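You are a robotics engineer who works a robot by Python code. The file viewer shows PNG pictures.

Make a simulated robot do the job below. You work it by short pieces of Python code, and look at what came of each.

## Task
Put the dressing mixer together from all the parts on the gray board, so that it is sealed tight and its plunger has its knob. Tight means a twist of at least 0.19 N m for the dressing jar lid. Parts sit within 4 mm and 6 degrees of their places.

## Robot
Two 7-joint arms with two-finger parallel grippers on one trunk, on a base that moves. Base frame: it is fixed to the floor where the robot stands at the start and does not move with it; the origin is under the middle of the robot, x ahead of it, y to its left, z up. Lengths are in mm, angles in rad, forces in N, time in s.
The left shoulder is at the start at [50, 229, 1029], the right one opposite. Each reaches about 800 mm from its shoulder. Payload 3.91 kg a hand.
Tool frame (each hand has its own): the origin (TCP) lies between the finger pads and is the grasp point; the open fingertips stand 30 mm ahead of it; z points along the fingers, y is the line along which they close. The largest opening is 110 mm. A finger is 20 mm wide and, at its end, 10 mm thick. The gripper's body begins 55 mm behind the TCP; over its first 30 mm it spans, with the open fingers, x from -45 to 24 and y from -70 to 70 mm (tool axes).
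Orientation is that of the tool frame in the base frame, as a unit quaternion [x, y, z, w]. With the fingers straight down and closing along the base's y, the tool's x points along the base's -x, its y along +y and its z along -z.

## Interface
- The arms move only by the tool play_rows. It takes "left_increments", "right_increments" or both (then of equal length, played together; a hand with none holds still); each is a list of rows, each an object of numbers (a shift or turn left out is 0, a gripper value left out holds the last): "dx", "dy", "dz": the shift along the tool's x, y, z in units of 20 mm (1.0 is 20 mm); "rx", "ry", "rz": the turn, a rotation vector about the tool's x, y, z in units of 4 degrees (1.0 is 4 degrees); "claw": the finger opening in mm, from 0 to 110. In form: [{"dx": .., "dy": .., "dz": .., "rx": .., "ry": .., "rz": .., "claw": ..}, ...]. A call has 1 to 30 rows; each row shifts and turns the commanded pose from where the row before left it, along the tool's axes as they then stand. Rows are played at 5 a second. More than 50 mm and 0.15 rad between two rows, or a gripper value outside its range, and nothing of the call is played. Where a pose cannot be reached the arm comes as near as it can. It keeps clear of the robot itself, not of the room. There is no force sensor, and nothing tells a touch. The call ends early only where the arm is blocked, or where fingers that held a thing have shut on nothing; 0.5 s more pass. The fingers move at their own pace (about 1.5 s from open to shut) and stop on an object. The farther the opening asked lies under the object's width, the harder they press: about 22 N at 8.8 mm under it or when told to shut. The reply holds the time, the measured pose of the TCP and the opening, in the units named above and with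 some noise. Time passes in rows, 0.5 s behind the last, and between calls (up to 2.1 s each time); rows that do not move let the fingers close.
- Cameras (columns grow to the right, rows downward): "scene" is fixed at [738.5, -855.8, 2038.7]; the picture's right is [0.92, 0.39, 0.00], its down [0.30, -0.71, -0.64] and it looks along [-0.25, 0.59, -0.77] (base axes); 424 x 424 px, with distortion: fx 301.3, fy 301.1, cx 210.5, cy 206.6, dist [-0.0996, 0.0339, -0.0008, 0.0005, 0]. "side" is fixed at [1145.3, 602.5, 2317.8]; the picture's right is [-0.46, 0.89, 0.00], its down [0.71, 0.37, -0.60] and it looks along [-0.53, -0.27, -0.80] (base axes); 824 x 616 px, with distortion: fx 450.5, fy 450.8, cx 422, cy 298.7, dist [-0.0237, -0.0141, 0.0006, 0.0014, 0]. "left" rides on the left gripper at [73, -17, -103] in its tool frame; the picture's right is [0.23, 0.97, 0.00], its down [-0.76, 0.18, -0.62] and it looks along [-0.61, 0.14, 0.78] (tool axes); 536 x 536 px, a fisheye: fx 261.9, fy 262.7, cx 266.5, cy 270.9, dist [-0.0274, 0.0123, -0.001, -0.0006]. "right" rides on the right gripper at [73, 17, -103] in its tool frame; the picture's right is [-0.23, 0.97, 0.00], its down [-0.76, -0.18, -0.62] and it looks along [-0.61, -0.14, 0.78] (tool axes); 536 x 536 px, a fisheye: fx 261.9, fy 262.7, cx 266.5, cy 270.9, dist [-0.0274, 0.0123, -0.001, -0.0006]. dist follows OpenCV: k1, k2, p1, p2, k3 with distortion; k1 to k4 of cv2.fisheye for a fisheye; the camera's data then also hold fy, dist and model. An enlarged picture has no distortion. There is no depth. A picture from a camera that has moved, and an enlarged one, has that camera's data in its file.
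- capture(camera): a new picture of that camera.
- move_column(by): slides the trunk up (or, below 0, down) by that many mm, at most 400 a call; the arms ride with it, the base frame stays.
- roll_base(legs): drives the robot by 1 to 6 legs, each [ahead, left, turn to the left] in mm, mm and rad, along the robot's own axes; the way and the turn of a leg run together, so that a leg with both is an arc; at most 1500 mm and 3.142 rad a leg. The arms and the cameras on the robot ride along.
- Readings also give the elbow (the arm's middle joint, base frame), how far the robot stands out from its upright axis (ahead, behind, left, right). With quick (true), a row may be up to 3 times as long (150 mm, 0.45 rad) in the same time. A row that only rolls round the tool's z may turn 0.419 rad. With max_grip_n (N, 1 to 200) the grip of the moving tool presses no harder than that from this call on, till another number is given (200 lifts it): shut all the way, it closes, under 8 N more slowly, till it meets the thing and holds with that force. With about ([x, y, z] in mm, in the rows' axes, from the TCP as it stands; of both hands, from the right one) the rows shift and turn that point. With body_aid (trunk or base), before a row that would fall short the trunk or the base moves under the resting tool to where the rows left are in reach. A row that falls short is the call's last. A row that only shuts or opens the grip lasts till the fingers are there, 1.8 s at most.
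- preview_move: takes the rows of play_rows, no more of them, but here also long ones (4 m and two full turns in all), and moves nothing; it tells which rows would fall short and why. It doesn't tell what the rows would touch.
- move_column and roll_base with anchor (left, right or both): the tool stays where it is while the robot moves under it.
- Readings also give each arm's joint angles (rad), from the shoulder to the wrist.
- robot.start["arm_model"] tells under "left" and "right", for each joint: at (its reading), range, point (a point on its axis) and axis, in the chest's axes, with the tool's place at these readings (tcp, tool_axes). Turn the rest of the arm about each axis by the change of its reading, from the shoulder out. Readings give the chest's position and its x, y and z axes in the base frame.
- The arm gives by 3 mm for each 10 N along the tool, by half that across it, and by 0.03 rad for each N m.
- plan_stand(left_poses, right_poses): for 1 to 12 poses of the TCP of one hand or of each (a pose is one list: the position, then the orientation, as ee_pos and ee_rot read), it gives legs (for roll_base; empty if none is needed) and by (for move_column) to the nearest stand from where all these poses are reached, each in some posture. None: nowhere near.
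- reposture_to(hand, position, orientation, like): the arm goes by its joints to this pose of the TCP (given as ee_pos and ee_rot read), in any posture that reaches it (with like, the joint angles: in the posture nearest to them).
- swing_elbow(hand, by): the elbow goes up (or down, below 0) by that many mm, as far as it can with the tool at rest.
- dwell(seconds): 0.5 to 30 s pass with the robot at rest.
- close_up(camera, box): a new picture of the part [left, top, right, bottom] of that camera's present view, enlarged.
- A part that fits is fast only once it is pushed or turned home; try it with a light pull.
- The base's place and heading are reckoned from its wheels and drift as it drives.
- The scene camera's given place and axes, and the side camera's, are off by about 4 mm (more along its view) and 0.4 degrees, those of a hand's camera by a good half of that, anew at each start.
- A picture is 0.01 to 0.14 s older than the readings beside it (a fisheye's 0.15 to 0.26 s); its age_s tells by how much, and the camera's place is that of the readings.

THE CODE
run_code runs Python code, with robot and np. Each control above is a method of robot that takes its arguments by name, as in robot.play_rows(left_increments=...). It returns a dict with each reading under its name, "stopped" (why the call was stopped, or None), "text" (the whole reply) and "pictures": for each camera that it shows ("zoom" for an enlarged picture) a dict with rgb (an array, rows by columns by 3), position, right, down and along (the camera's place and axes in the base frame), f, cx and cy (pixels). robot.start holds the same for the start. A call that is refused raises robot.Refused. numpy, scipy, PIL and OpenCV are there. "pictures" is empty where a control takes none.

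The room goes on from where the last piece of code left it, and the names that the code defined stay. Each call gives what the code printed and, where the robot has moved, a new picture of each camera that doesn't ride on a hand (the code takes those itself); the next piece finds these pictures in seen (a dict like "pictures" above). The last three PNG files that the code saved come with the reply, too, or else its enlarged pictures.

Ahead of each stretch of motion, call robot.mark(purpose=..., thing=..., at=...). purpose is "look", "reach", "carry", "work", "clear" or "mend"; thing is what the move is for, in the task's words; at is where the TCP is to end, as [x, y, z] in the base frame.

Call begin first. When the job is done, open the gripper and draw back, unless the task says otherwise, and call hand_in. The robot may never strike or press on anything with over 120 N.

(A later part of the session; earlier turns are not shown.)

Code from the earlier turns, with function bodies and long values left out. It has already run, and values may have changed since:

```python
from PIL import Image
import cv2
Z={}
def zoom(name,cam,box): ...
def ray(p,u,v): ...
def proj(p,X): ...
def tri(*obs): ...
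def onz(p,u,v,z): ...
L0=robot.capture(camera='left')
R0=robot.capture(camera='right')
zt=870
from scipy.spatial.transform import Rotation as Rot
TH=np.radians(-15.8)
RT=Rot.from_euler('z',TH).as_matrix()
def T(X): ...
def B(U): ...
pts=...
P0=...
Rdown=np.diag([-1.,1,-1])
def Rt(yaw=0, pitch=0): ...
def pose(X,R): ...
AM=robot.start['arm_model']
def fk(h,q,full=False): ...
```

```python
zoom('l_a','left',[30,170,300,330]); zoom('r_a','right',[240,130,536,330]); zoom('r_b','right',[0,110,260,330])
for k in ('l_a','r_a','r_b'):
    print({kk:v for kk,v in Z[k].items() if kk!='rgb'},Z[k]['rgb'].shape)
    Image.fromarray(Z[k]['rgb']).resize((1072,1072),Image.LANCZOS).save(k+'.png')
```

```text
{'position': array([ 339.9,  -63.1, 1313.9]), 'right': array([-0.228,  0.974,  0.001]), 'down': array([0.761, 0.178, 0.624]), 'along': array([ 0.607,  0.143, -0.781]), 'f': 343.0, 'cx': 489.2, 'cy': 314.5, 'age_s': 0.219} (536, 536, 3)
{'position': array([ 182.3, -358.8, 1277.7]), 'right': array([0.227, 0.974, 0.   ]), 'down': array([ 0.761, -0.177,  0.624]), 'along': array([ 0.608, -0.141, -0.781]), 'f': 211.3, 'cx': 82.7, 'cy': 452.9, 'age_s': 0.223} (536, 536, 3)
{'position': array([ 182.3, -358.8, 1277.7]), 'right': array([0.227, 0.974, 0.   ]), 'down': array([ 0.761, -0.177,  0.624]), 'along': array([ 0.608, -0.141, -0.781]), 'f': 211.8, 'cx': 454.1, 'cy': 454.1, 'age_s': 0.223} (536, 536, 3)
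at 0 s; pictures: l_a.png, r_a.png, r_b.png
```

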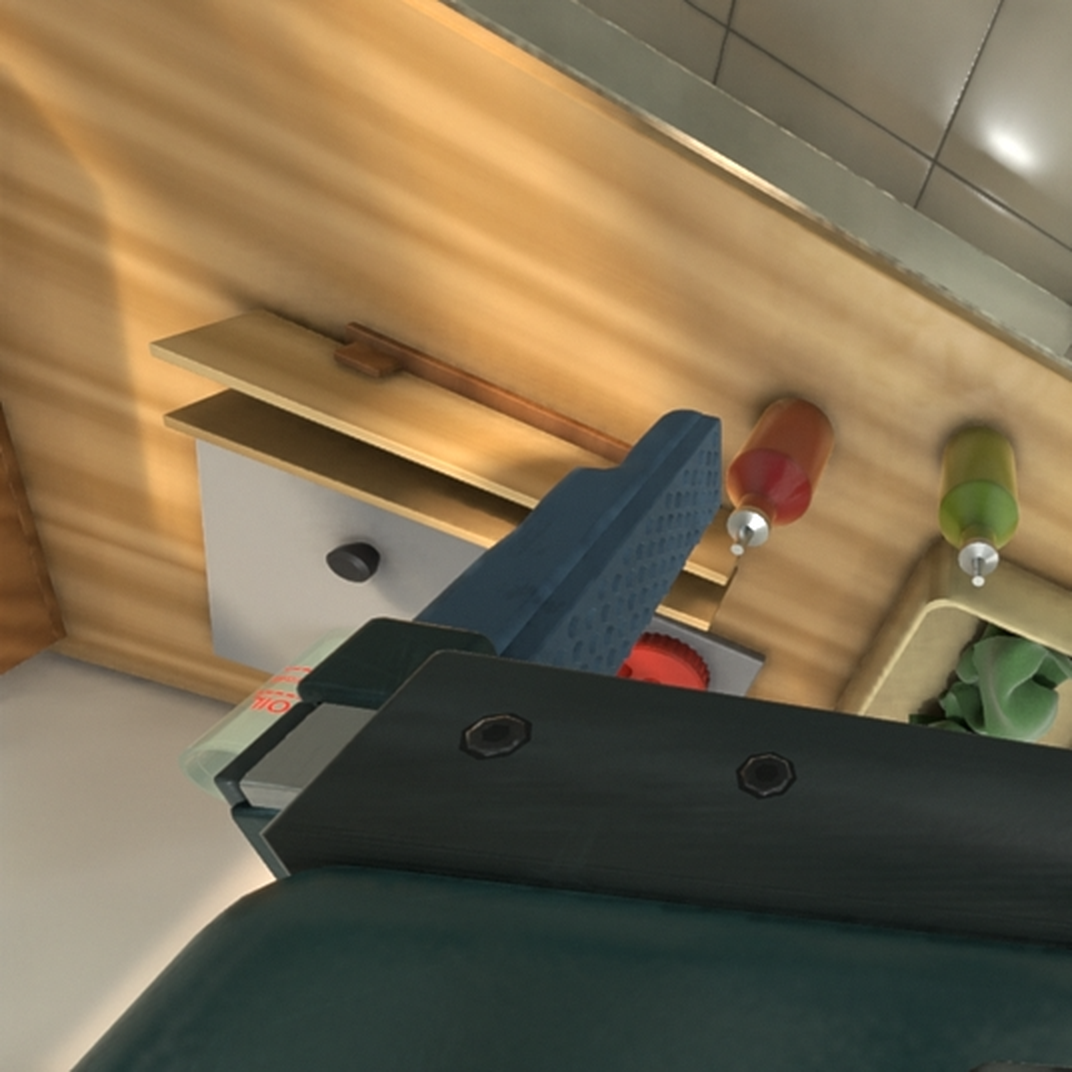

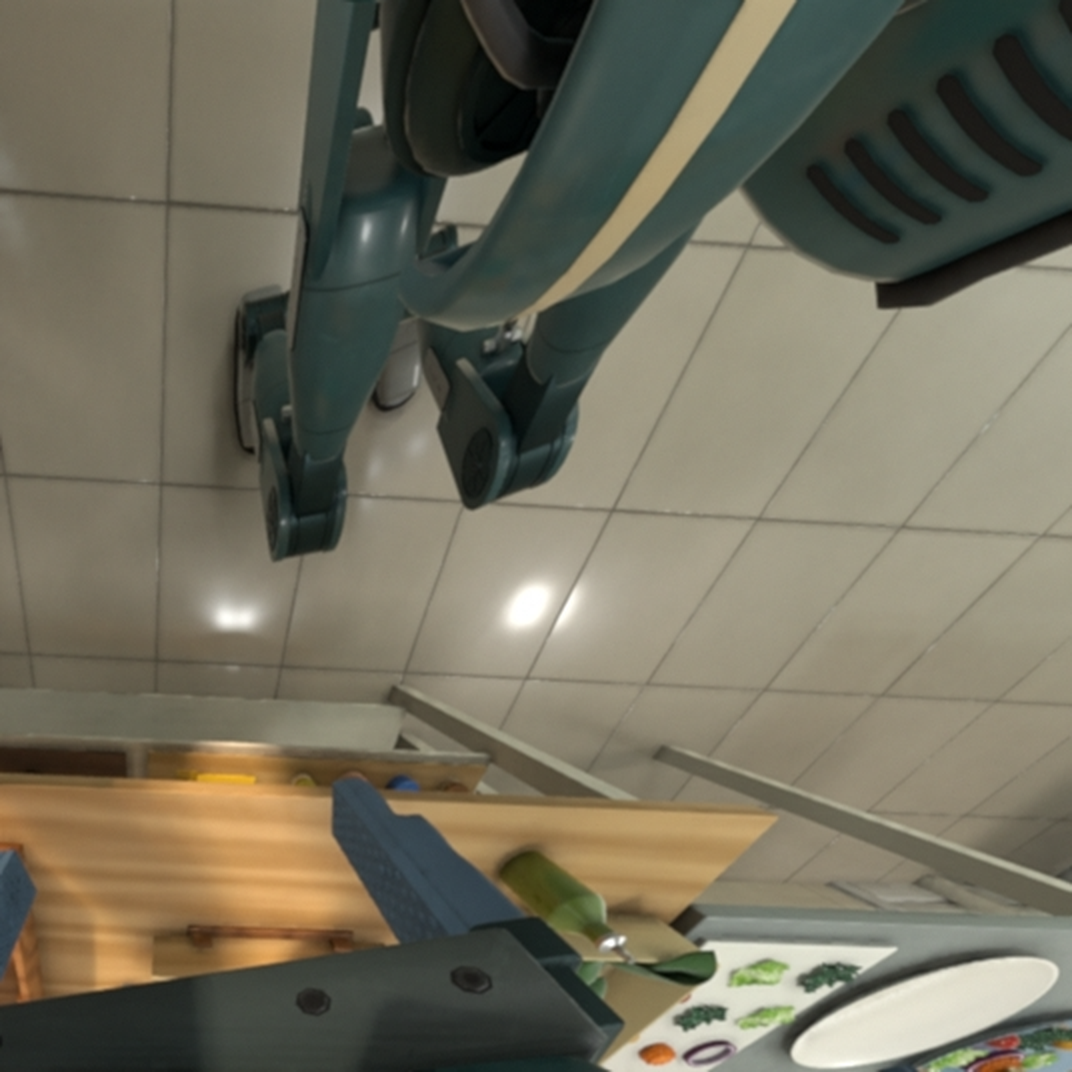

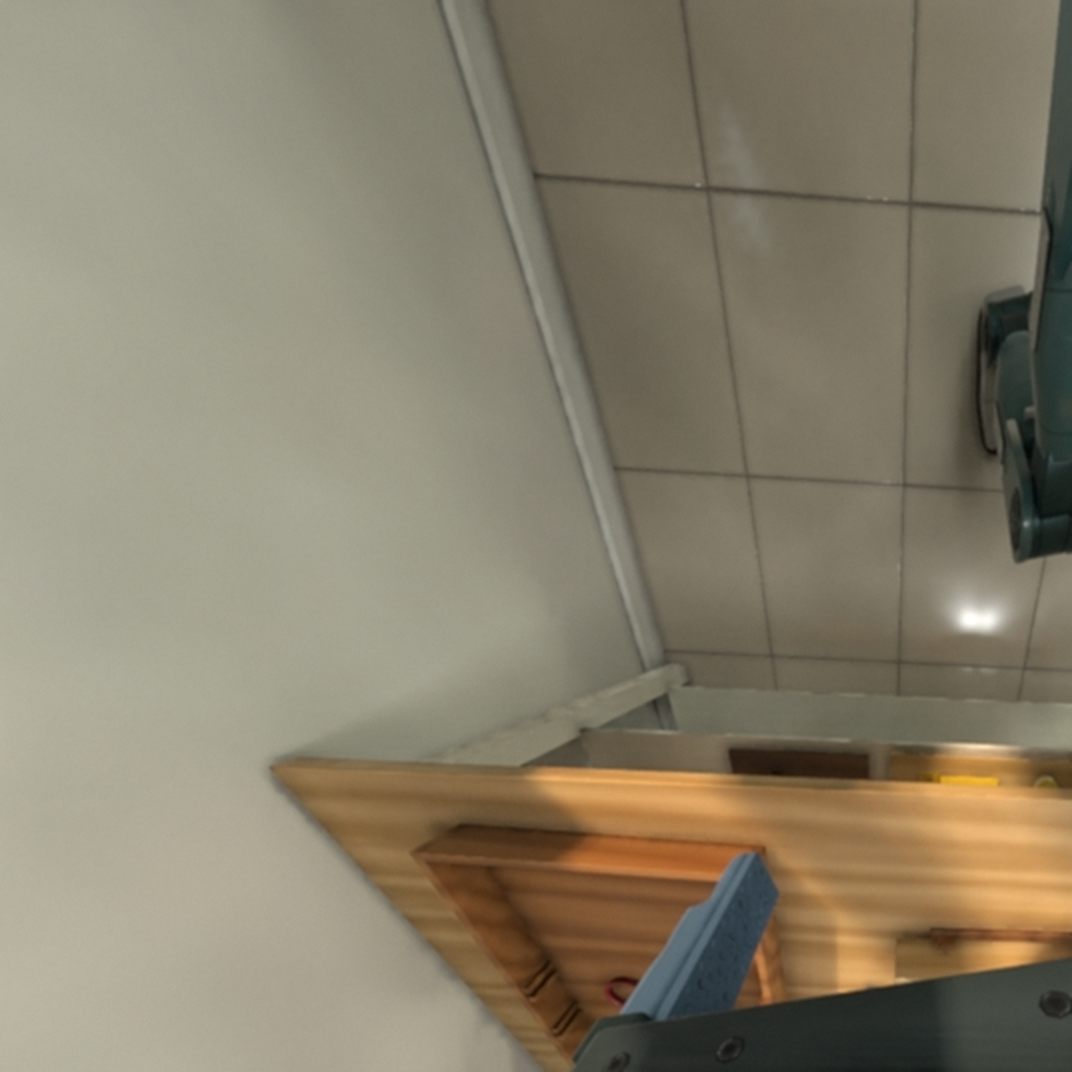

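```python
from scipy.optimize import least_squares
Z['L0']=L0['pictures']['left'];Z['R0']=R0['pictures']['right']
Z['c0']=robot.start['pictures']['scene'];Z['s0']=robot.start['pictures']['side']
def camname(k): return {'c':'scene','s':'side','l':'left','r':'right'}[k[0].lower()]
def norm_xy(p,u,v):
    K=np.array([[p['f'],0,p['cx']],[0,p.get('fy',p['f']),p['cy']],[0,0,1.]])
    pt=np.array([[[u,v]]],float)
    if p.get('model')=='fisheye': return cv2.fisheye.undistortPoints(pt,K,np.array(p['dist'],float))[0,0]
    if 'dist' in p: return cv2.undistortPoints(pt,K,np.array(p['dist'],float))[0,0]
    return np.array([(u-p['cx'])/p['f'],(v-p['cy'])/p['f']])
COR={c:np.zeros(6) for c in('scene','side','left','right')}
def campose(k,cor=None):
    p=Z[k];c=(cor or COR)[camname(k)]
    M=np.array([p['right'],p['down'],p['along']]).T
    U,_,V=np.linalg.svd(M);M=U@V
    return np.array(p['position'])+M@c[:3], M@Rot.from_rotvec(c[3:]).as_matrix()
def ray(k,u,v):
    o,M=campose(k);x,y=norm_xy(Z[k],u,v);d=M@[x,y,1];return o,d/np.linalg.norm(d)
def tri(*obs):
    A=np.zeros((3,3));Bv=np.zeros(3);R=[]
    for p,u,v in obs:
        o,d=ray(p,u,v); M=np.eye(3)-np.outer(d,d);A+=M;Bv+=M@o;R.append((o,M))
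    X=np.linalg.solve(A,Bv)
    return X.round(1),[round(float(np.linalg.norm(M@(X-o))),1) for o,M in R]
def onz(p,u,v,z):
    o,d=ray(p,u,v); return (o+d*(z-o[2])/d[2]).round(1)
h=lambda k,u,v:(k,u/2-.25,v/2-.25)
OBS=dict(
 c1=[('c_all',226,29),('s_all',692,357),h('l_a',762,660)],c2=[('c_all',388,145),('s_all',392,579)],c3=[('c_all',27,263),('s_all',414,25)],c4=[('c_all',203,421),('s_all',128,205),h('l_a',214,655)],
 rod=[('c_jar',367.5,57.5),('s_jar',300.5,300.5)],hole=[('c_lid',123,147),('s_lid',402,279)],spout=[('c_lid',94.5,165.5),('s_lid',354,183)],
 cap=[('c_lid',351,242),('s_ring',366,459)],knob=[('c_knob',210,216),('s_jar',617,124),h('l_a',347,568)],
 ring=[('c_lid',252,295),('s_ring',342,224)],
 red=[h('c_rack',417,213),('s_rack',495,235),h('l_a',737,549)],green=[h('c_rack',468,70),('s_rack',679,305),h('l_a',978,581),h('r_a',633,961)],
 rk1=[h('c_rack',509,349),('s_rack',408,380),h('l_a',727,581)],rk2=[h('c_rack',566,385),('s_rack',349,424),h('l_a',708,626)],
 rk3=[h('c_rack',208,712),('s_rack',117,104),h('l_a',151,349)],rk4=[h('c_rack',268,761),('s_rack',58,144),h('l_a',165,420)],
 fl=[h('c_tab',547,293),('s_tab',675,337),h('L0',765,466),h('R0',1028,466)],fr=[h('c_tab',52,812),('s_tab',336,42),h('R0',36,433)])
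def bundle(OBS):
    names=list(OBS);cams=list(COR)
    X0=np.concatenate([tri(*OBS[n])[0] for n in names])
    nx={n:[np.append(norm_xy(Z[k],u,v),1) for k,u,v in OBS[n]] for n in names}
    def f(x):
        cor={c:x[6*i:6*i+6] for i,c in enumerate(cams)};r=[]
        cp={}
        for j,n in enumerate(names):
            X=x[24+3*j:27+3*j]
            for (k,u,v),d in zip(OBS[n],nx[n]):
                if k not in cp: cp[k]=campose(k,cor)
                o,M=cp[k];e=M.T@(X-o);e/=np.linalg.norm(e)
                sig=max(1.0/Z[k]['f'],0.0004)
                r+=list((e-d/np.linalg.norm(d))/sig)
        for c in cams:
            s=np.array([3,3,5,.005,.005,.005])*(1 if c in('scene','side') else .55)
            r+=list(cor[c]/s)
        return np.array(r)
    s=least_squares(f,np.concatenate([np.zeros(24),X0]),loss='soft_l1',x_scale='jac')
    for i,c in enumerate(cams): COR[c]=s.x[6*i:6*i+6]; print(c,COR[c][:3],np.degrees(COR[c][3:]))
    for n in names: t=tri(*OBS[n]);print(n,t,T(t[0]))
bundle(OBS)
print('leg',T(onz(*h('L0',612,305),0)),T(onz(*h('r_a',394,686),0)),T(onz(*h('r_b',682,663),0)))
print('shelf low',T(tri(h('L0',607,318),h('r_a',402,708))[0]))
for n,o in dict(kneeL=[h('L0',683,163),h('R0',832,181),h('c_tab',414,372),('s_tab',706,290)],kneeR=[h('L0',500,115),h('R0',670,189),h('c_tab',374,455),('s_tab',616,250)]).items(): print(n,tri(*o))
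zoom('c_body','scene',[95,110,225,300]);zoom('s_body','side',[340,190,480,380])
```

```text
scene [ 0.744  1.373 -3.403] [-0.202  0.18  -0.082]
side [ 0.071 -0.69   4.695] [ 0.028  0.145 -0.121]
left [0.752 0.329 1.138] [-0.01   0.042 -0.03 ]
right [-0.338 -0.053 -1.204] [ 0.006 -0.129  0.015]
c1 (array([ 761. , -153.1,  869.4]), [1.3, 1.3, 1.2]) [773.9  59.9 869.4]
c2 (array([ 983.4, -230.1,  869.5]), [0.4, 0.4]) [1008.9   46.4  869.5]
c3 (array([ 631.8, -527.5,  871.2]), [0.2, 0.2]) [ 751.6 -335.5  871.2]
c4 (array([ 855.7, -602.6,  874.4]), [0.2, 0.1, 0.2]) [ 987.4 -346.8  874.4]
rod (array([ 888.2, -383.9, 1057.6]), [0.0, 0.0]) [ 959.2 -127.6 1057.6]
hole (array([ 785.6, -237.3,  901.3]), [0.1, 0.1]) [820.5 -14.4 901.3]
spout (array([ 772.8, -259.8,  909.3]), [0.1, 0.1]) [814.3 -39.6 909.3]
cap (array([ 926.5, -235.9,  885.6]), [0.4, 0.4]) [955.7  25.3 885.6]
knob (array([ 714.4, -446.2,  895.3]), [0.3, 0.4, 0.5]) [ 808.9 -234.8  895.3]
ring (array([ 879.8, -288.2,  880.6]), [0.2, 0.2]) [925.  -37.8 880.6]
red (array([ 551.1, -139.2, 1013.1]), [0.4, 0.3, 0.5]) [ 568.2   16.1 1013.1]
green (array([ 542.6,  -15.1, 1013.1]), [0.1, 0.5, 0.5, 0.9]) [ 526.2  133.2 1013.1]
rk1 (array([ 628.4, -164.9,  940.1]), [0.4, 0.2, 0.5]) [649.6  12.4 940.1]
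rk2 (array([ 669.7, -177.1,  941.1]), [0.2, 0.3, 0.3]) [692.6  11.9 941.1]
rk3 (array([ 546.6, -459. ,  940.1]), [0.2, 0.3, 0.2]) [ 650.9 -292.8  940.1]
rk4 (array([ 588.8, -471.5,  939.7]), [0.4, 0.4, 0.1]) [ 694.9 -293.4  939.7]
fl (array([537.8, 241.3, 852.9]), [1.9, 1.2, 1.2, 2.0]) [451.8 378.6 852.9]
fr (array([  188.8, -1014.6,   860.4]), [0.9, 2.3, 2.8]) [ 457.9 -924.9  860.4]
leg [501.  346.4   0. ] [494.5 336.    0. ] [ 491.1 -887.5    0. ]
shelf low [525.8 330.4  94.4]
kneeL (array([210.6, 147.9, 447.1]), [12.6, 13.8, 10.1, 5.4])
kneeR (array([ 216.1, -142.6,  448.5]), [7.6, 13.5, 8.8, 8.2])
at 0 s; pictures: 059_zoom.png, 060_zoom.png
```

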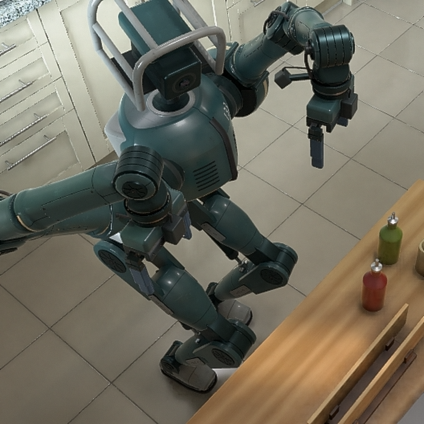

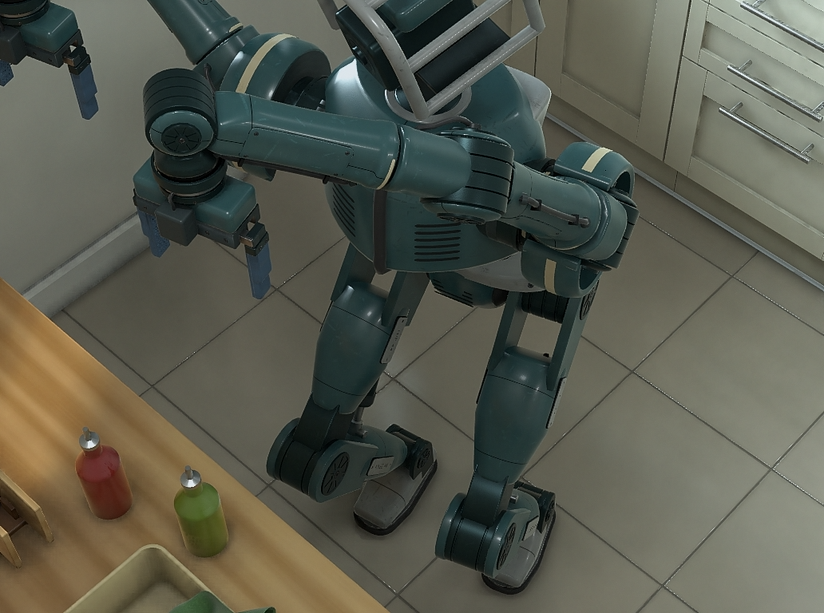

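```python
print('chest strip bottom',tri(('c_body',235,180),('s_body',381,270),h('r_a',878,305)))
print('mid shelf corner ray',[T(onz(*h('r_a',490,757),z)) for z in (350,400,450,500,550)])
print('mid shelf corner ray',[T(onz(*h('r_b',580,730),z)) for z in (350,400,450,500,550)])
print('toe',onz('s_body',372,533,0),onz('s_body',497,596,0))
def proj(k,X):
    p=Z[k];o,M=campose(k);d=(np.atleast_2d(X)-o)@M
    K=np.array([[p['f'],0,p['cx']],[0,p.get('fy',p['f']),p['cy']],[0,0,1.]])
    if p.get('model')=='fisheye':
        r=np.hypot(d[:,0],d[:,1]);th=np.arctan2(r,d[:,2]);kk=p['dist']
        td=th*(1+kk[0]*th**2+kk[1]*th**4+kk[2]*th**6+kk[3]*th**8)
        return np.stack([K[0,2]+K[0,0]*td*d[:,0]/r,K[1,2]+K[1,1]*td*d[:,1]/r],-1)
    if 'dist' in p: return cv2.projectPoints(d,np.zeros(3),np.zeros(3),K,np.array(p['dist'],float))[0][:,0]
    return np.stack([K[0,2]+K[0,0]*d[:,0]/d[:,2],K[1,2]+K[1,1]*d[:,1]/d[:,2]],-1)
def circ(c,r,n=120,R=None):
    t=np.linspace(0,2*np.pi,n,endpoint=False);P=np.stack([r*np.cos(t),r*np.sin(t),0*t],-1)
    return np.array(c,float)+(P if R is None else P@R.T)
def over(k,curves,fn,s=2,crop=None,gam=1.0,dots=True):
    im=Z[k]['rgb'];x0=y0=0
    if crop is not None: x0,y0,x1,y1=[int(v) for v in crop];x0=max(x0,0);y0=max(y0,0);im=im[y0:y1,x0:x1]
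    im=(255*(im/255.)**gam).astype(np.uint8)
    im=cv2.resize(im,None,fx=s,fy=s,interpolation=cv2.INTER_CUBIC).copy()
    cols=[(0,255,0),(255,255,0),(0,255,255),(255,0,255),(80,120,255),(255,255,255)]
    for i,C in enumerate(curves):
        for u,v in proj(k,C):
            if abs(u)<1e4 and abs(v)<1e4: cv2.circle(im,(int(round(((u-x0+.5)*s-.5)*16)),int(round(((v-y0+.5)*s-.5)*16))),16,cols[i%6],-1,cv2.LINE_AA,4)
    if fn: Image.fromarray(im).save(fn)
    return im
def zat(name,cam,X,half):
    # enlarged picture about a point; half = half width in mm
    k={'scene':'c0','side':'s0'}[cam];u,v=proj(k,X)[0];d=np.linalg.norm(np.array(X)-Z[k]['position']);w=half*Z[k]['f']/d
    return zoom(name,cam,[float(u-w),float(v-w),float(u+w),float(v+w)])
zat('c_j','scene',[831,-478,950],75);zat('s_j','side',[831,-478,950],75)
def enh(k,fn,s=2):
    im=Z[k]['rgb'].astype(float);g=cv2.GaussianBlur(im,(0,0),8);o=np.clip(g+(cv2.GaussianBlur(im,(0,0),.7)-g)*4+20,0,255).astype(np.uint8)
    Image.fromarray(cv2.resize(o,None,fx=s,fy=s,interpolation=cv2.INTER_CUBIC)).save(fn)
enh('c_j','a.png',2);enh('s_j','b.png',1.5)
```

```text
chest strip bottom (array([160.4,   1.7, 935.4]), [1.9, 4.5, 2.7])
mid shelf corner ray [array([562.3, 426.7, 350. ]), array([546.7, 387.8, 400. ]), array([531.1, 348.9, 450. ]), array([515.5, 310. , 500. ]), array([499.9, 271. , 550. ])]
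mid shelf corner ray [array([ 566. , -975.4,  350. ]), array([ 550.1, -938.8,  400. ]), array([ 534.3, -902.2,  450. ]), array([ 518.5, -865.6,  500. ]), array([ 502.7, -829. ,  550. ])]
toe [  38.5 -118.5    0. ] [ 48.4 139.4   0. ]
at 0 s; pictures: a.png, b.png
```

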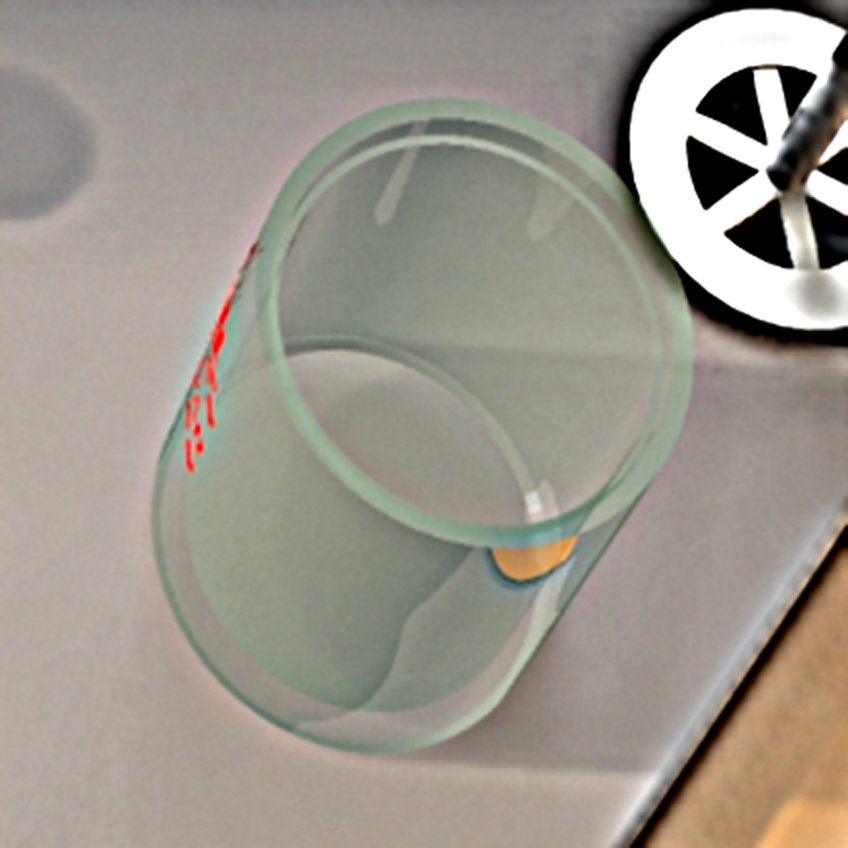

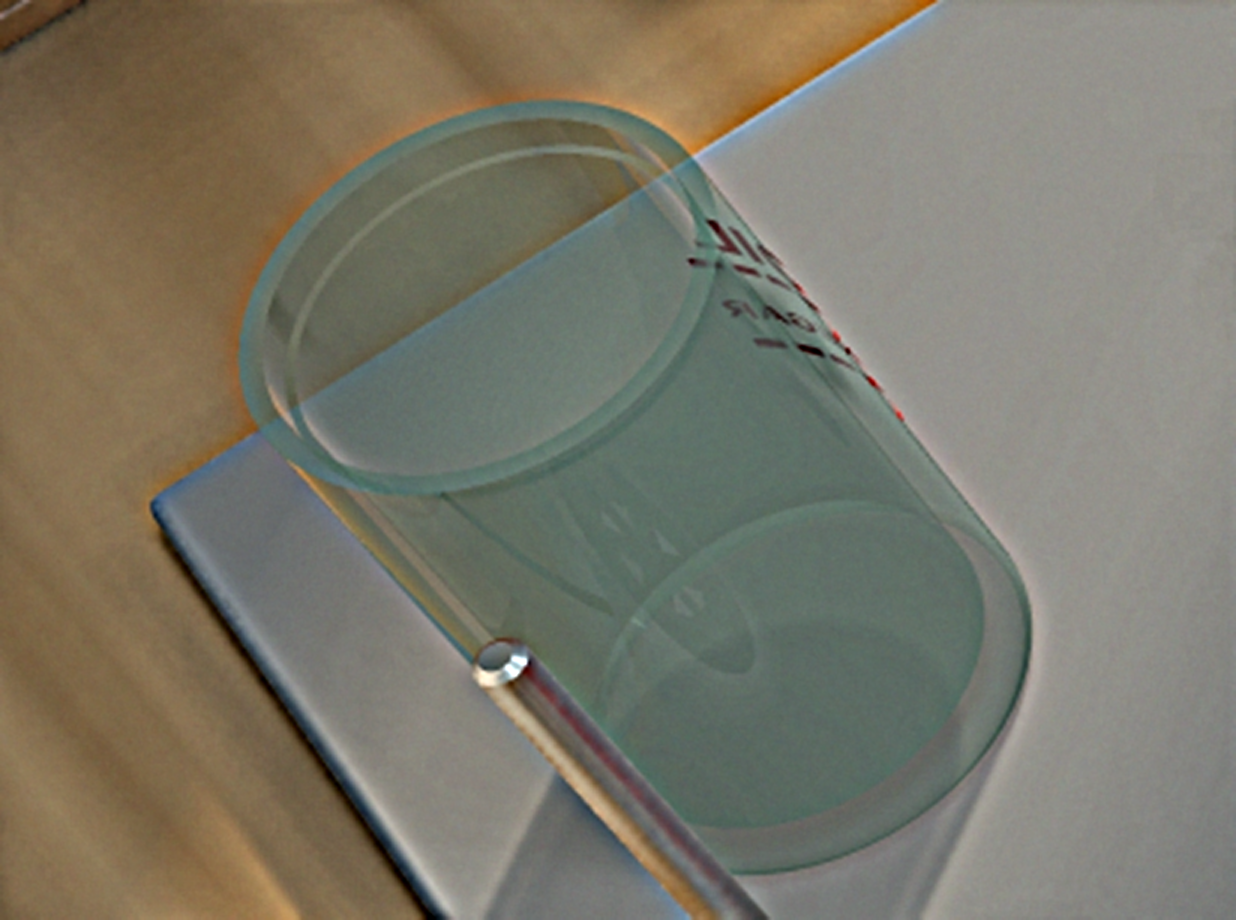

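```python
from scipy.ndimage import map_coordinates
def edges(k,c,r,w,arc=None,n=120,R=None,minc=2.0):
    # arc: (a0,a1) degrees measured from the direction toward the camera
    P=circ(c,r,n,R);uv=proj(k,P);t=np.roll(uv,-1,0)-np.roll(uv,1,0);t/=np.linalg.norm(t,axis=1)[:,None];nn=np.stack([t[:,1],-t[:,0]],-1)
    o,_=campose(k);a=np.degrees(np.arctan2(P[:,1]-c[1],P[:,0]-c[0])-np.arctan2(o[1]-c[1],o[0]-c[0]))%360
    if 'sm' not in Z[k]: Z[k]['sm']=cv2.GaussianBlur(Z[k]['rgb'].astype(np.float32),(0,0),1.0)
    im=Z[k]['sm'];s=np.arange(-w-1,w+1.01,.25);out=[]
    arcs=[(0,360)] if arc is None else (arc if isinstance(arc[0],(tuple,list)) else [arc])
    for i in range(n):
        if not any((a[i]-a0)%360<=(a1-a0) for a0,a1 in arcs): continue
        q=uv[i]+s[:,None]*nn[i]
        if q.min()<2 or q[:,0].max()>im.shape[1]-3 or q[:,1].max()>im.shape[0]-3: continue
        pr=np.mean([np.stack([map_coordinates(im[...,ch],[(q+j*t[i])[:,1],(q+j*t[i])[:,0]],order=1) for ch in range(3)],-1) for j in(-2,-1,0,1,2)],0)
        g=np.linalg.norm(pr[8:]-pr[:-8],axis=1);j=int(np.argmax(g))
        if 0<j<len(g)-1 and g[j]>minc: out.append(q[j+4])
    return np.array(out).reshape(-1,2)
def rays(k,uv):
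    o,M=campose(k);d=np.array([np.append(norm_xy(Z[k],u,v),1) for u,v in uv]).reshape(-1,3)@M.T;return o,d
def cres(k,uv,c,r,R=None):
    # signed pixel distance of points to the projected circle
    q=proj(k,circ(c,r,360,R));d=((uv[:,None]-q[None])**2).sum(-1);j=d.argmin(1)
    t=q[(j+1)%360]-q[j-1];t/=np.linalg.norm(t,axis=1)[:,None];e=uv-q[j];return e[:,0]*t[:,1]-e[:,1]*t[:,0]
def fitc(views,c,r,ws=(6,3,2),fixz=False,fixr=False,tilt=False,verbose=True,name=''):
    x=np.array(list(c)+[r,0,0],float);free=[0,1]+([] if fixz else [2])+([] if fixr else [3])+([4,5] if tilt else [])
    RR=lambda y:Rot.from_rotvec([y[4],y[5],0]).as_matrix()
    for w in ws:
        E={k:edges(k,x[:3],x[3],w,arc,R=RR(x)) for k,arc in views.items()}
        def f(z):
            y=x.copy();y[free]=z;return np.concatenate([cres(k,E[k],y[:3],y[3],RR(y)) for k in E if len(E[k])])
        s=least_squares(f,x[free],loss='cauchy',f_scale=max(.4,w/5),x_scale='jac',diff_step=None);x[free]=s.x
    if verbose: print(name,'c',x[:3].round(2),'T',T(x[:3]),'D',round(2*x[3],2),'tilt',np.degrees(x[4:]).round(2) if tilt else '','n',[len(E[k]) for k in E],'med px',np.median(abs(s.fun)).round(2))
    return x
for n,X in dict(ring=[880,-288,880],lid=[785.6,-237.3,892],cap=[926.5,-236,882],knob=[714.4,-446,885],disc=[888,-383,880]).items():
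    zat('c_'+n,'scene',X,60);zat('s_'+n,'side',X,60)
F={}
F['jar_o']=fitc({'c_j':None,'s_j':None},[831,-478.5,1002],39,ws=(8,4,3),name='jar outer')
F['jar_i']=fitc({'c_j':None,'s_j':None},F['jar_o'][:3],F['jar_o'][3]-3.5,ws=(4,3),name='jar inner')
F['ring_o']=fitc({'c_ring':None,'s_ring':None},[879.8,-288.2,880.6],35,ws=(4,3),name='ring outer')
F['ring_i']=fitc({'c_ring':None,'s_ring':None},F['ring_o'][:3],F['ring_o'][3]-4.5,ws=(4,3),name='ring inner')
F['disc']=fitc({'c_disc':None,'s_disc':None},[888.3,-383.3,881],31,ws=(8,4,3),name='disc')
F['cap']=fitc({'c_cap':None,'s_cap':None},[926.5,-235.9,885.6],12.5,ws=(5,3),name='cap')
F['knob']=fitc({'c_knob':None,'s_knob':None},[714.4,-446.2,895.3],10.5,ws=(4,3),name='knobtop')
F['hole']=fitc({'c_lid':None,'s_lid':None},[785.6,-237.3,901.3],5,ws=(4,3),name='hole')
F['boss']=fitc({'c_lid':None,'s_lid':None},F['hole'][:3],9,ws=(4,3),name='boss')
F['sph']=fitc({'c_lid':None,'s_lid':None},[772.8,-259.8,909.3],5.5,ws=(4,3),name='spouthole')
F['spo']=fitc({'c_lid':None,'s_lid':None},F['sph'][:3],9,ws=(4,3),name='spout')
J=F['jar_o'][:3]
cv=[circ(J,F['jar_o'][3]),circ(J,F['jar_i'][3]),circ(J-[0,0,9],F['jar_i'][3]),circ([J[0],J[1],873],F['jar_o'][3])]
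over('c_j',cv,'a.png',2);over('s_j',cv,'b.png',1.5)
ims=[np.vstack([cv2.resize(Z['c_'+n]['rgb'],(460,460)),cv2.resize(Z['s_'+n]['rgb'][:,105:718],(460,460))]) for n in('knob','cap','disc')]
Image.fromarray((255*(np.hstack(ims)/255)**.7).astype(np.uint8)).save('c.png')
```

```text
jar outer c [ 831.58 -478.13 1000.9 ] T [ 930.3 -233.6 1000.9] D 74.75 tilt  n [56, 63] med px 0.55
jar inner c [ 831.62 -478.34 1000.36] T [ 930.4 -233.8 1000.4] D 68.39 tilt  n [81, 79] med px 0.57
ring outer c [ 879.97 -287.79  880.41] T [925.1 -37.3 880.4] D 69.79 tilt  n [64, 56] med px 1.0
ring inner c [ 879.78 -287.98  880.98] T [924.9 -37.6 881. ] D 63.26 tilt  n [53, 54] med px 0.33
disc c [ 888.38 -383.34  881.35] T [ 959.2 -127.   881.4] D 58.69 tilt  n [116, 100] med px 0.35
cap c [ 926.72 -235.87  886.01] T [955.9  25.4 886. ] D 22.4 tilt  n [73, 69] med px 0.4
knobtop c [ 714.25 -446.78  896.32] T [ 808.9 -235.4  896.3] D 19.89 tilt  n [120, 71] med px 0.24
hole c [ 785.69 -237.32  901.26] T [820.6 -14.4 901.3] D 8.97 tilt  n [120, 120] med px 0.29
boss c [ 785.7  -237.35  901.18] T [820.6 -14.5 901.2] D 15.96 tilt  n [112, 120] med px 0.22
spouthole c [ 772.87 -259.88  909.2 ] T [814.4 -39.6 909.2] D 9.75 tilt  n [120, 120] med px 0.31
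spout c [ 772.84 -259.89  909.16] T [814.4 -39.6 909.2] D 15.96 tilt  n [120, 118] med px 0.3
at 0 s; pictures: a.png, b.png, c.png
```

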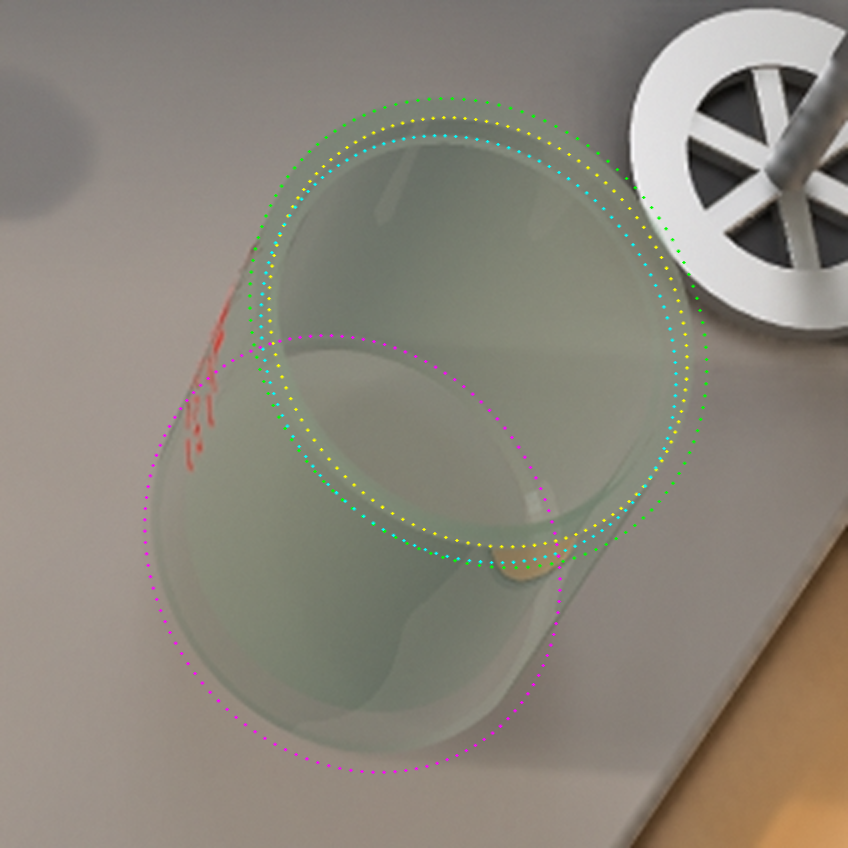

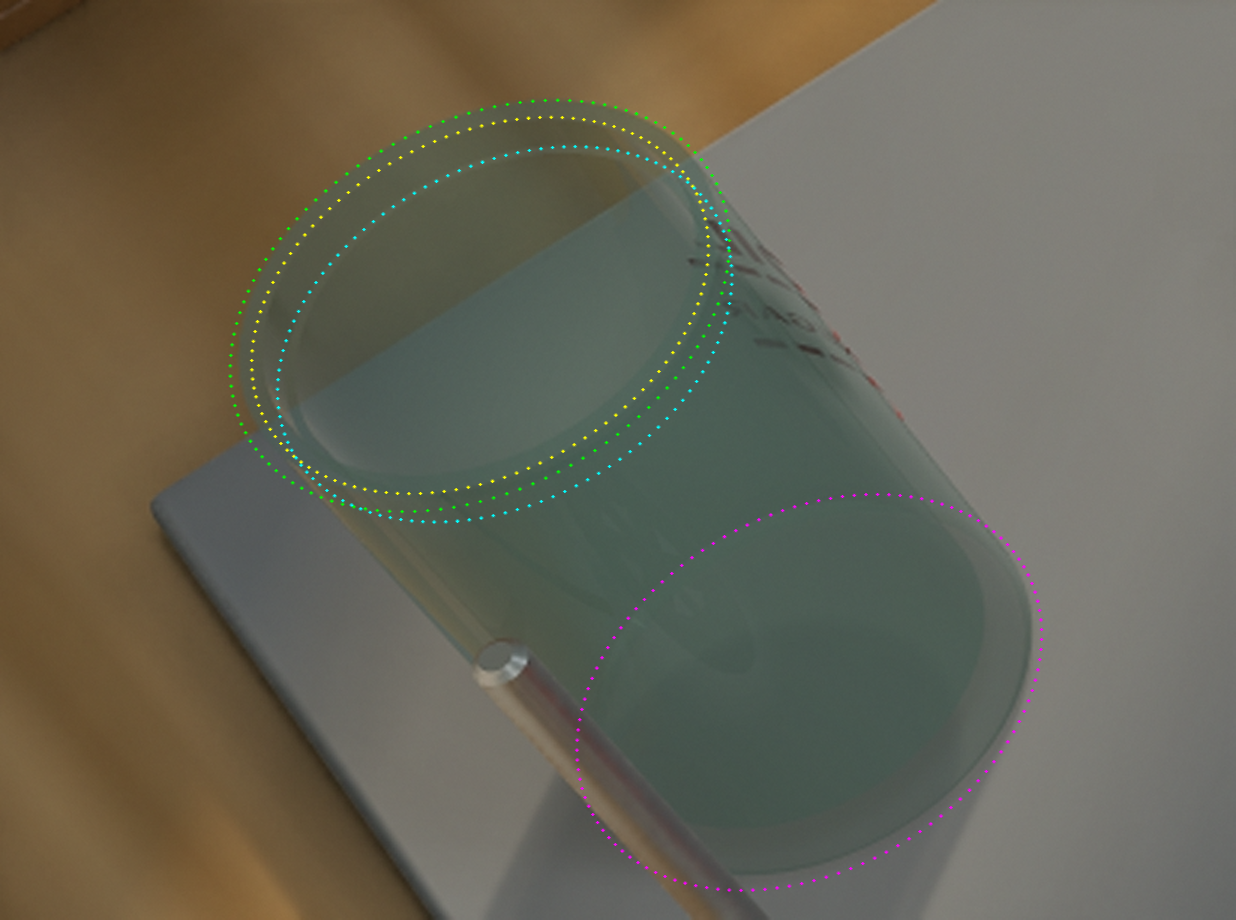

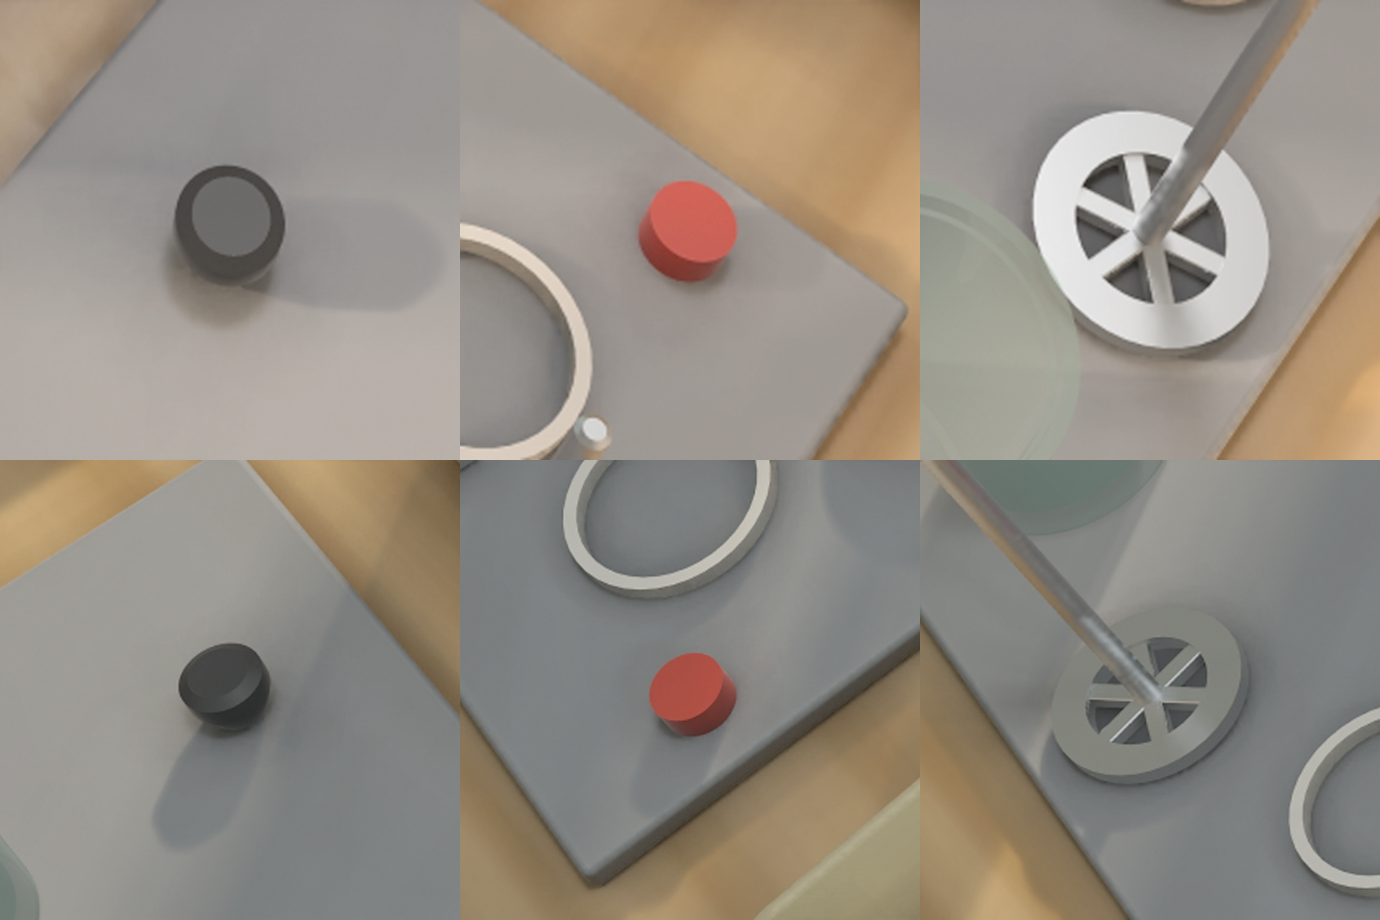

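```python
F['jar_o']=fitc({'c_j':None,'s_j':None},[831,-478.5,1003],35.6,ws=(4,3,2),name='jar outer')
J=F['jar_o'][:3]
F['jar_i']=fitc({'c_j':None,'s_j':None},J,F['jar_o'][3]-3.2,ws=(3,2),name='jar inner')
F['led_o']=fitc({'c_j':(130,230),'s_j':(120,240)},J-[0,0,9],F['jar_i'][3],ws=(2,2),fixr=True,name='ledge outer')
F['led_i']=fitc({'c_j':(80,280),'s_j':(90,270)},F['led_o'][:3],F['jar_i'][3]-1.7,ws=(2,2),fixz=True,name='ledge inner')
F['jar_f']=fitc({'c_j':None,'s_j':None},[J[0],J[1],880],F['led_i'][3],ws=(5,3,2),name='floor')
F['jar_b']=fitc({'c_j':(-80,80),'s_j':(-80,80)},[J[0],J[1],875],F['jar_o'][3],ws=(5,3,2),fixr=True,name='bottom')
F['ring_o']=fitc({'c_ring':None,'s_ring':None},[879.8,-288,881],31.6,ws=(3,2),name='ring outer')
F['ring_i']=fitc({'c_ring':None,'s_ring':None},F['ring_o'][:3],F['ring_o'][3]-4.,ws=(3,2),name='ring inner')
F['ring_b']=fitc({'c_ring':(-60,60),'s_ring':(-70,70)},F['ring_o'][:3]-[0,0,6],F['ring_o'][3],ws=(3,2),fixr=True,name='ring bottom')
F['cap_b']=fitc({'c_cap':(-70,70),'s_cap':(-70,70)},F['cap'][:3]-[0,0,13],F['cap'][3],ws=(3,2),fixr=True,name='cap bottom')
F['disc_b']=fitc({'c_disc':(-50,50),'s_disc':(-70,70)},F['disc'][:3]-[0,0,6],F['disc'][3],ws=(3,2),fixr=True,name='disc bottom')
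F['knob_m']=fitc({'c_knob':None,'s_knob':None},F['knob'][:3]-[0,0,4.5],14,ws=(3,2),name='knob wide')
F['knob_b']=fitc({'s_knob':(-60,60),'c_knob':(-30,30)},F['knob'][:3]-[0,0,22],9,ws=(3,2),fixz=True,name='knob bottom')
H=F['hole'][:3]
F['boss_b']=fitc({'c_lid':(-70,70),'s_lid':(-70,70)},H-[0,0,6],8,ws=(3,2),fixr=True,name='boss foot')
F['lid_t']=fitc({'c_lid':(-80,80),'s_lid':(-80,80)},H-[0,0,6],38,ws=(4,3,2),fixz=True,name='lid top')
F['lid_w']=fitc({'c_lid':None,'s_lid':None},H-[0,0,8],40,ws=(4,3,2),name='lid wide')
cv=[circ(J,F['jar_o'][3]),circ(J,F['jar_i'][3]),circ(F['led_i'][:3],F['led_i'][3]),circ(F['jar_b'][:3],F['jar_o'][3]),circ(F['jar_f'][:3],F['jar_f'][3])]
over('s_j',cv,'a.png',1.5)
cv=[circ(F[k][:3],F[k][3]) for k in('lid_t','lid_w','boss_b')]+[circ([H[0],H[1],874],41.5)]
over('s_lid',cv,'b.png',2,crop=(130,60,700,560),gam=.7)
cv=[circ(F[k][:3],F[k][3],40) for k in('knob','knob_m','knob_b')]
over('s_knob',cv,'c.png',5,crop=(330,220,500,390),gam=.5)
```

```text
jar outer c [ 831.05 -477.65 1003.01] T [ 929.7 -233.3 1003. ] D 71.8 tilt  n [97, 117] med px 0.35
jar inner c [ 831.04 -477.71 1002.96] T [ 929.7 -233.4 1003. ] D 64.73 tilt  n [95, 108] med px 0.32
ledge outer c [ 830.46 -477.13  993.89] T [ 929.  -233.   993.9] D 64.73 tilt  n [34, 29] med px 0.17
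ledge inner c [ 830.56 -477.26  993.89] T [ 929.1 -233.1  993.9] D 61.92 tilt  n [60, 18] med px 0.22
floor c [ 831.14 -477.31  882.38] T [ 929.7 -233.   882.4] D 61.69 tilt  n [95, 100] med px 0.44
bottom c [ 830.76 -477.3   875.22] T [ 929.3 -233.1  875.2] D 71.8 tilt  n [54, 47] med px 0.28
ring outer c [ 879.82 -288.14  881.29] T [925.  -37.7 881.3] D 63.82 tilt  n [116, 120] med px 0.29
ring inner c [ 879.82 -288.14  881.31] T [925.  -37.7 881.3] D 55.66 tilt  n [117, 120] med px 0.31
ring bottom c [ 879.76 -288.07  874.63] T [925.  -37.6 874.6] D 63.82 tilt  n [35, 46] med px 0.22
cap bottom c [ 926.91 -235.8   873.76] T [956.1  25.5 873.8] D 22.4 tilt  n [44, 47] med px 0.36
disc bottom c [ 888.99 -383.44  874.93] T [ 959.8 -126.9  874.9] D 58.69 tilt  n [18, 47] med px 0.15
knob wide c [ 714.36 -446.88  893.08] T [ 809.  -235.5  893.1] D 28.05 tilt  n [92, 109] med px 0.47
knob bottom c [ 714.06 -447.48  874.32] T [ 808.9 -236.1  874.3] D 18.76 tilt  n [32, 18] med px 0.25
boss foot c [ 775.21 -261.89  852.37] T [817.2 -40.9 852.4] D 16.0 tilt  n [0, 16] med px 0.1
lid top c [ 785.48 -237.66  895.26] T [820.5 -14.8 895.3] D 77.89 tilt  n [54, 6] med px 0.11
lid wide c [ 785.72 -237.3   891.19] T [820.6 -14.4 891.2] D 81.74 tilt  n [106, 110] med px 0.25
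at 0 s; pictures: a.png, b.png, c.png
```

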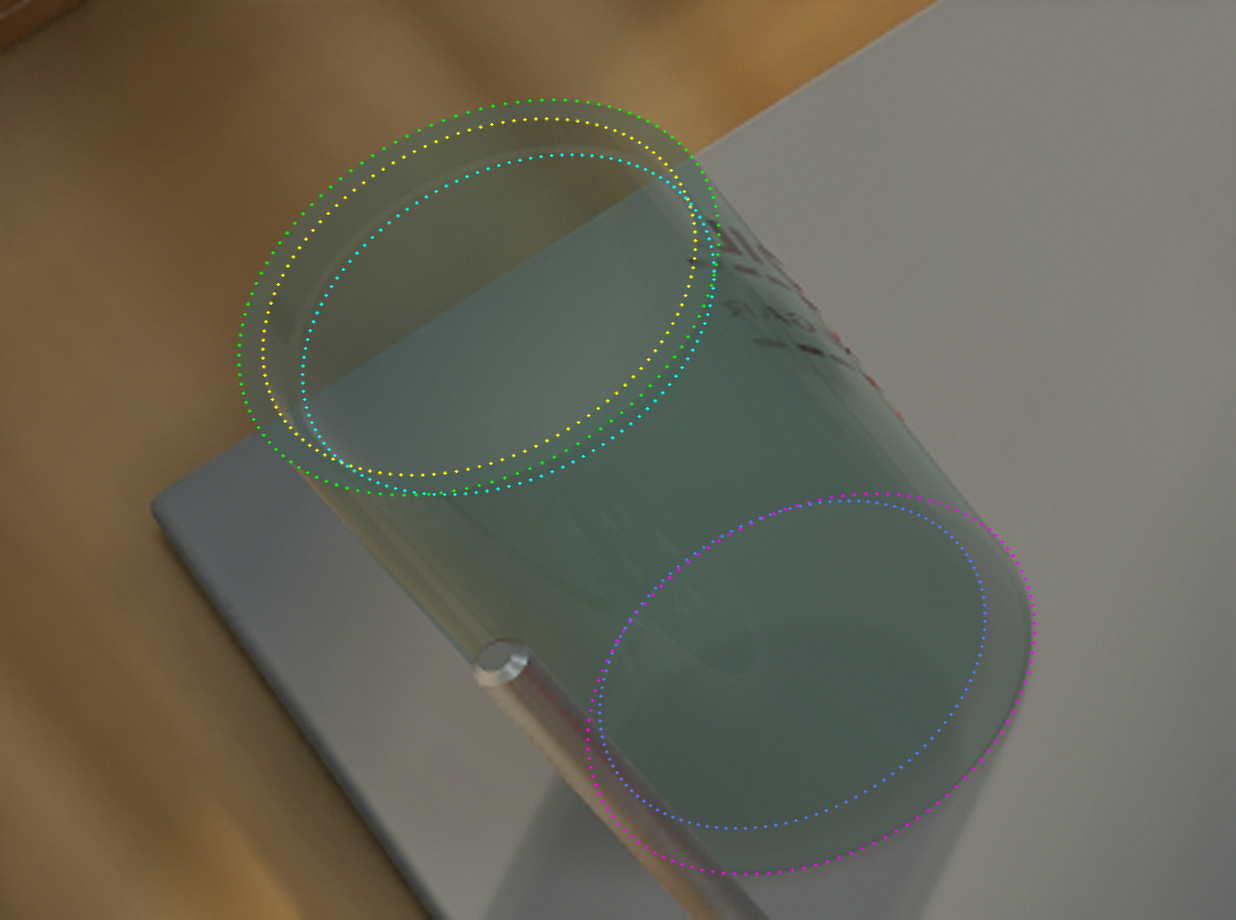

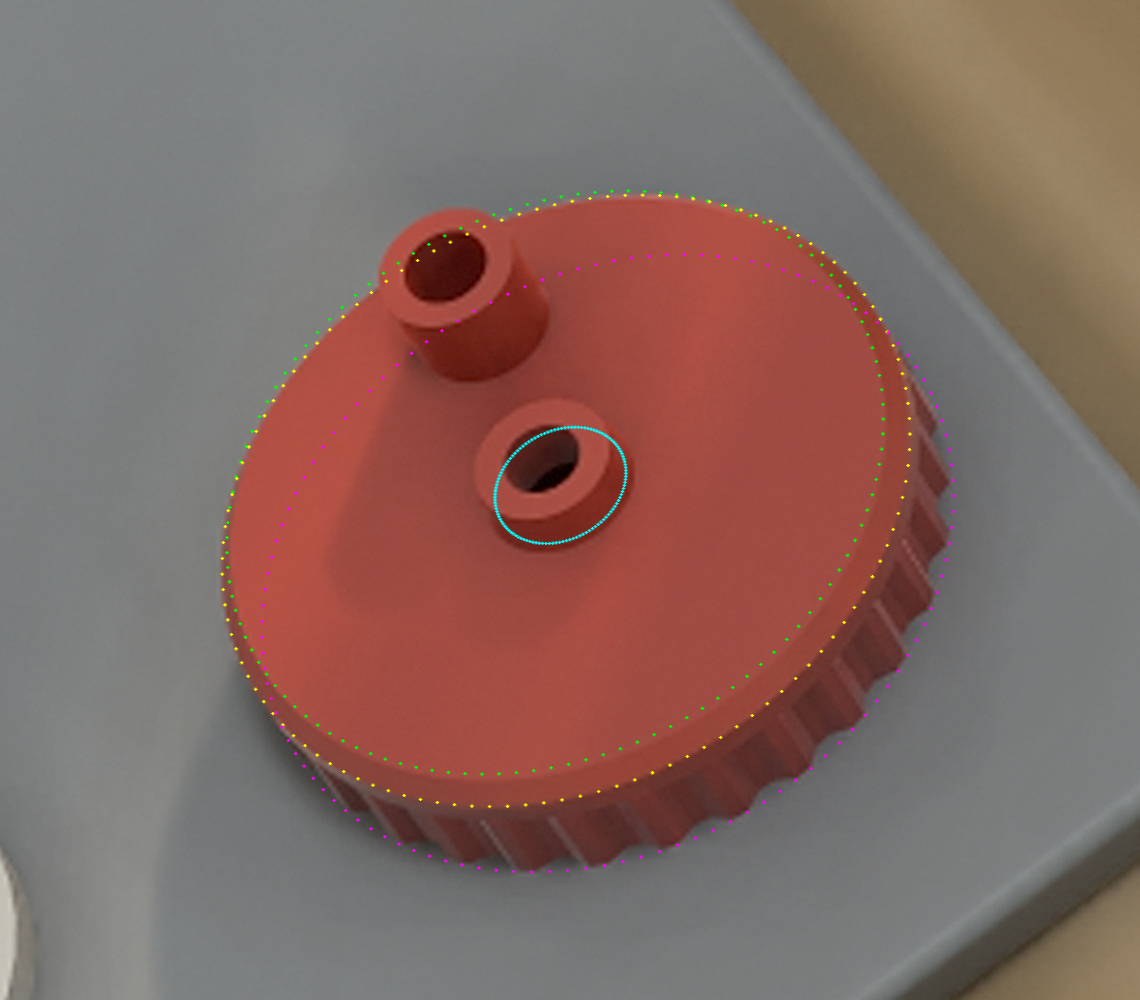

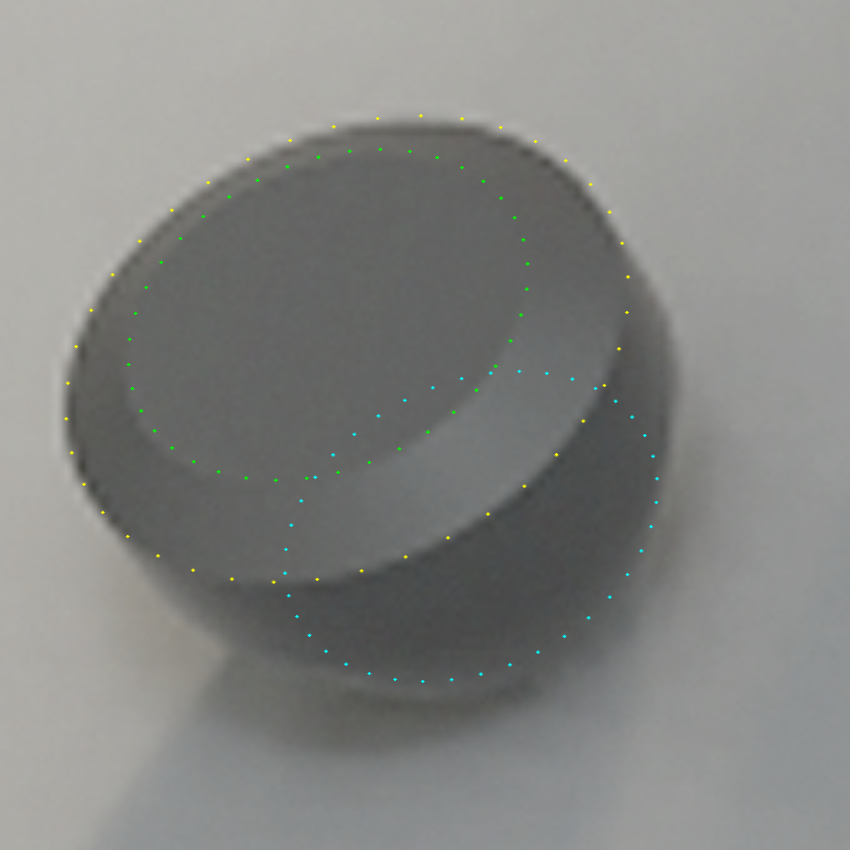

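```python
def Rh(yaw,pitch,roll=0): return Rt(yaw,pitch)@Rot.from_euler('z',roll,degrees=True).as_matrix()
LP=[pose(B([925,-38,905]),Rt()),pose(B([956,25,905]),Rt()),pose(B([820,-14,905]),Rt()),pose(B([809,-235,905]),Rt()),pose(B([930,-233,1020]),Rt()),pose(B([930,-233,1110]),Rt())]
for RP in ([pose(B([930,-233,925]),Rh(45,80,180))],[pose(B([930,-233,935]),Rh(30,70,180))],None):
    kw=dict(left_poses=LP)
    if RP: kw['right_poses']=RP
    r=robot.plan_stand(**kw);print(r['text'])
    if r.get('legs'): print(T([r['legs'][0][0],r['legs'][0][1],0]))
for u in (850,880,910,940,970,1000):
    r=robot.plan_stand(left_poses=[pose(B([u,-100,1000]),Rt())],right_poses=[pose(B([u,-560,1000]),Rt())]);print(u,r['text'].replace('\n',' '))
    if r.get('legs'): print(T([r['legs'][0][0],r['legs'][0][1],0]))
r=robot.preview_move(left_increments=[dict(dx=-2,dz=2)]*3);print(r)
```

```text
legs: None
by: None
legs: None
by: None
legs: [[150.0, -225.0, 0.0], [0.0, 0.0, -1.571]]
by: 100.0
[ 205.6 -175.7    0. ]
850 legs: None by: None
880 legs: None by: None
910 legs: None by: None
940 legs: None by: None
970 legs: None by: None
1000 legs: None by: None
{'stopped': None, 'text': "left hand would fall short: row 3 (row 3: the arm would meet the robot's body; short by 5.0 mm and 0.0 rad; another posture of the arm reaches the last pose; with body_aid the robot looks for a place from which the rows are in reach)", 'left hand would fall short': "row 3 (row 3: the arm would meet the robot's body; short by 5.0 mm and 0.0 rad; another posture of the arm reaches the last pose; with body_aid the robot looks for a place from which the rows are in reach)", 'pictures': {}}
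at 0 s; pictures: scene, side
```

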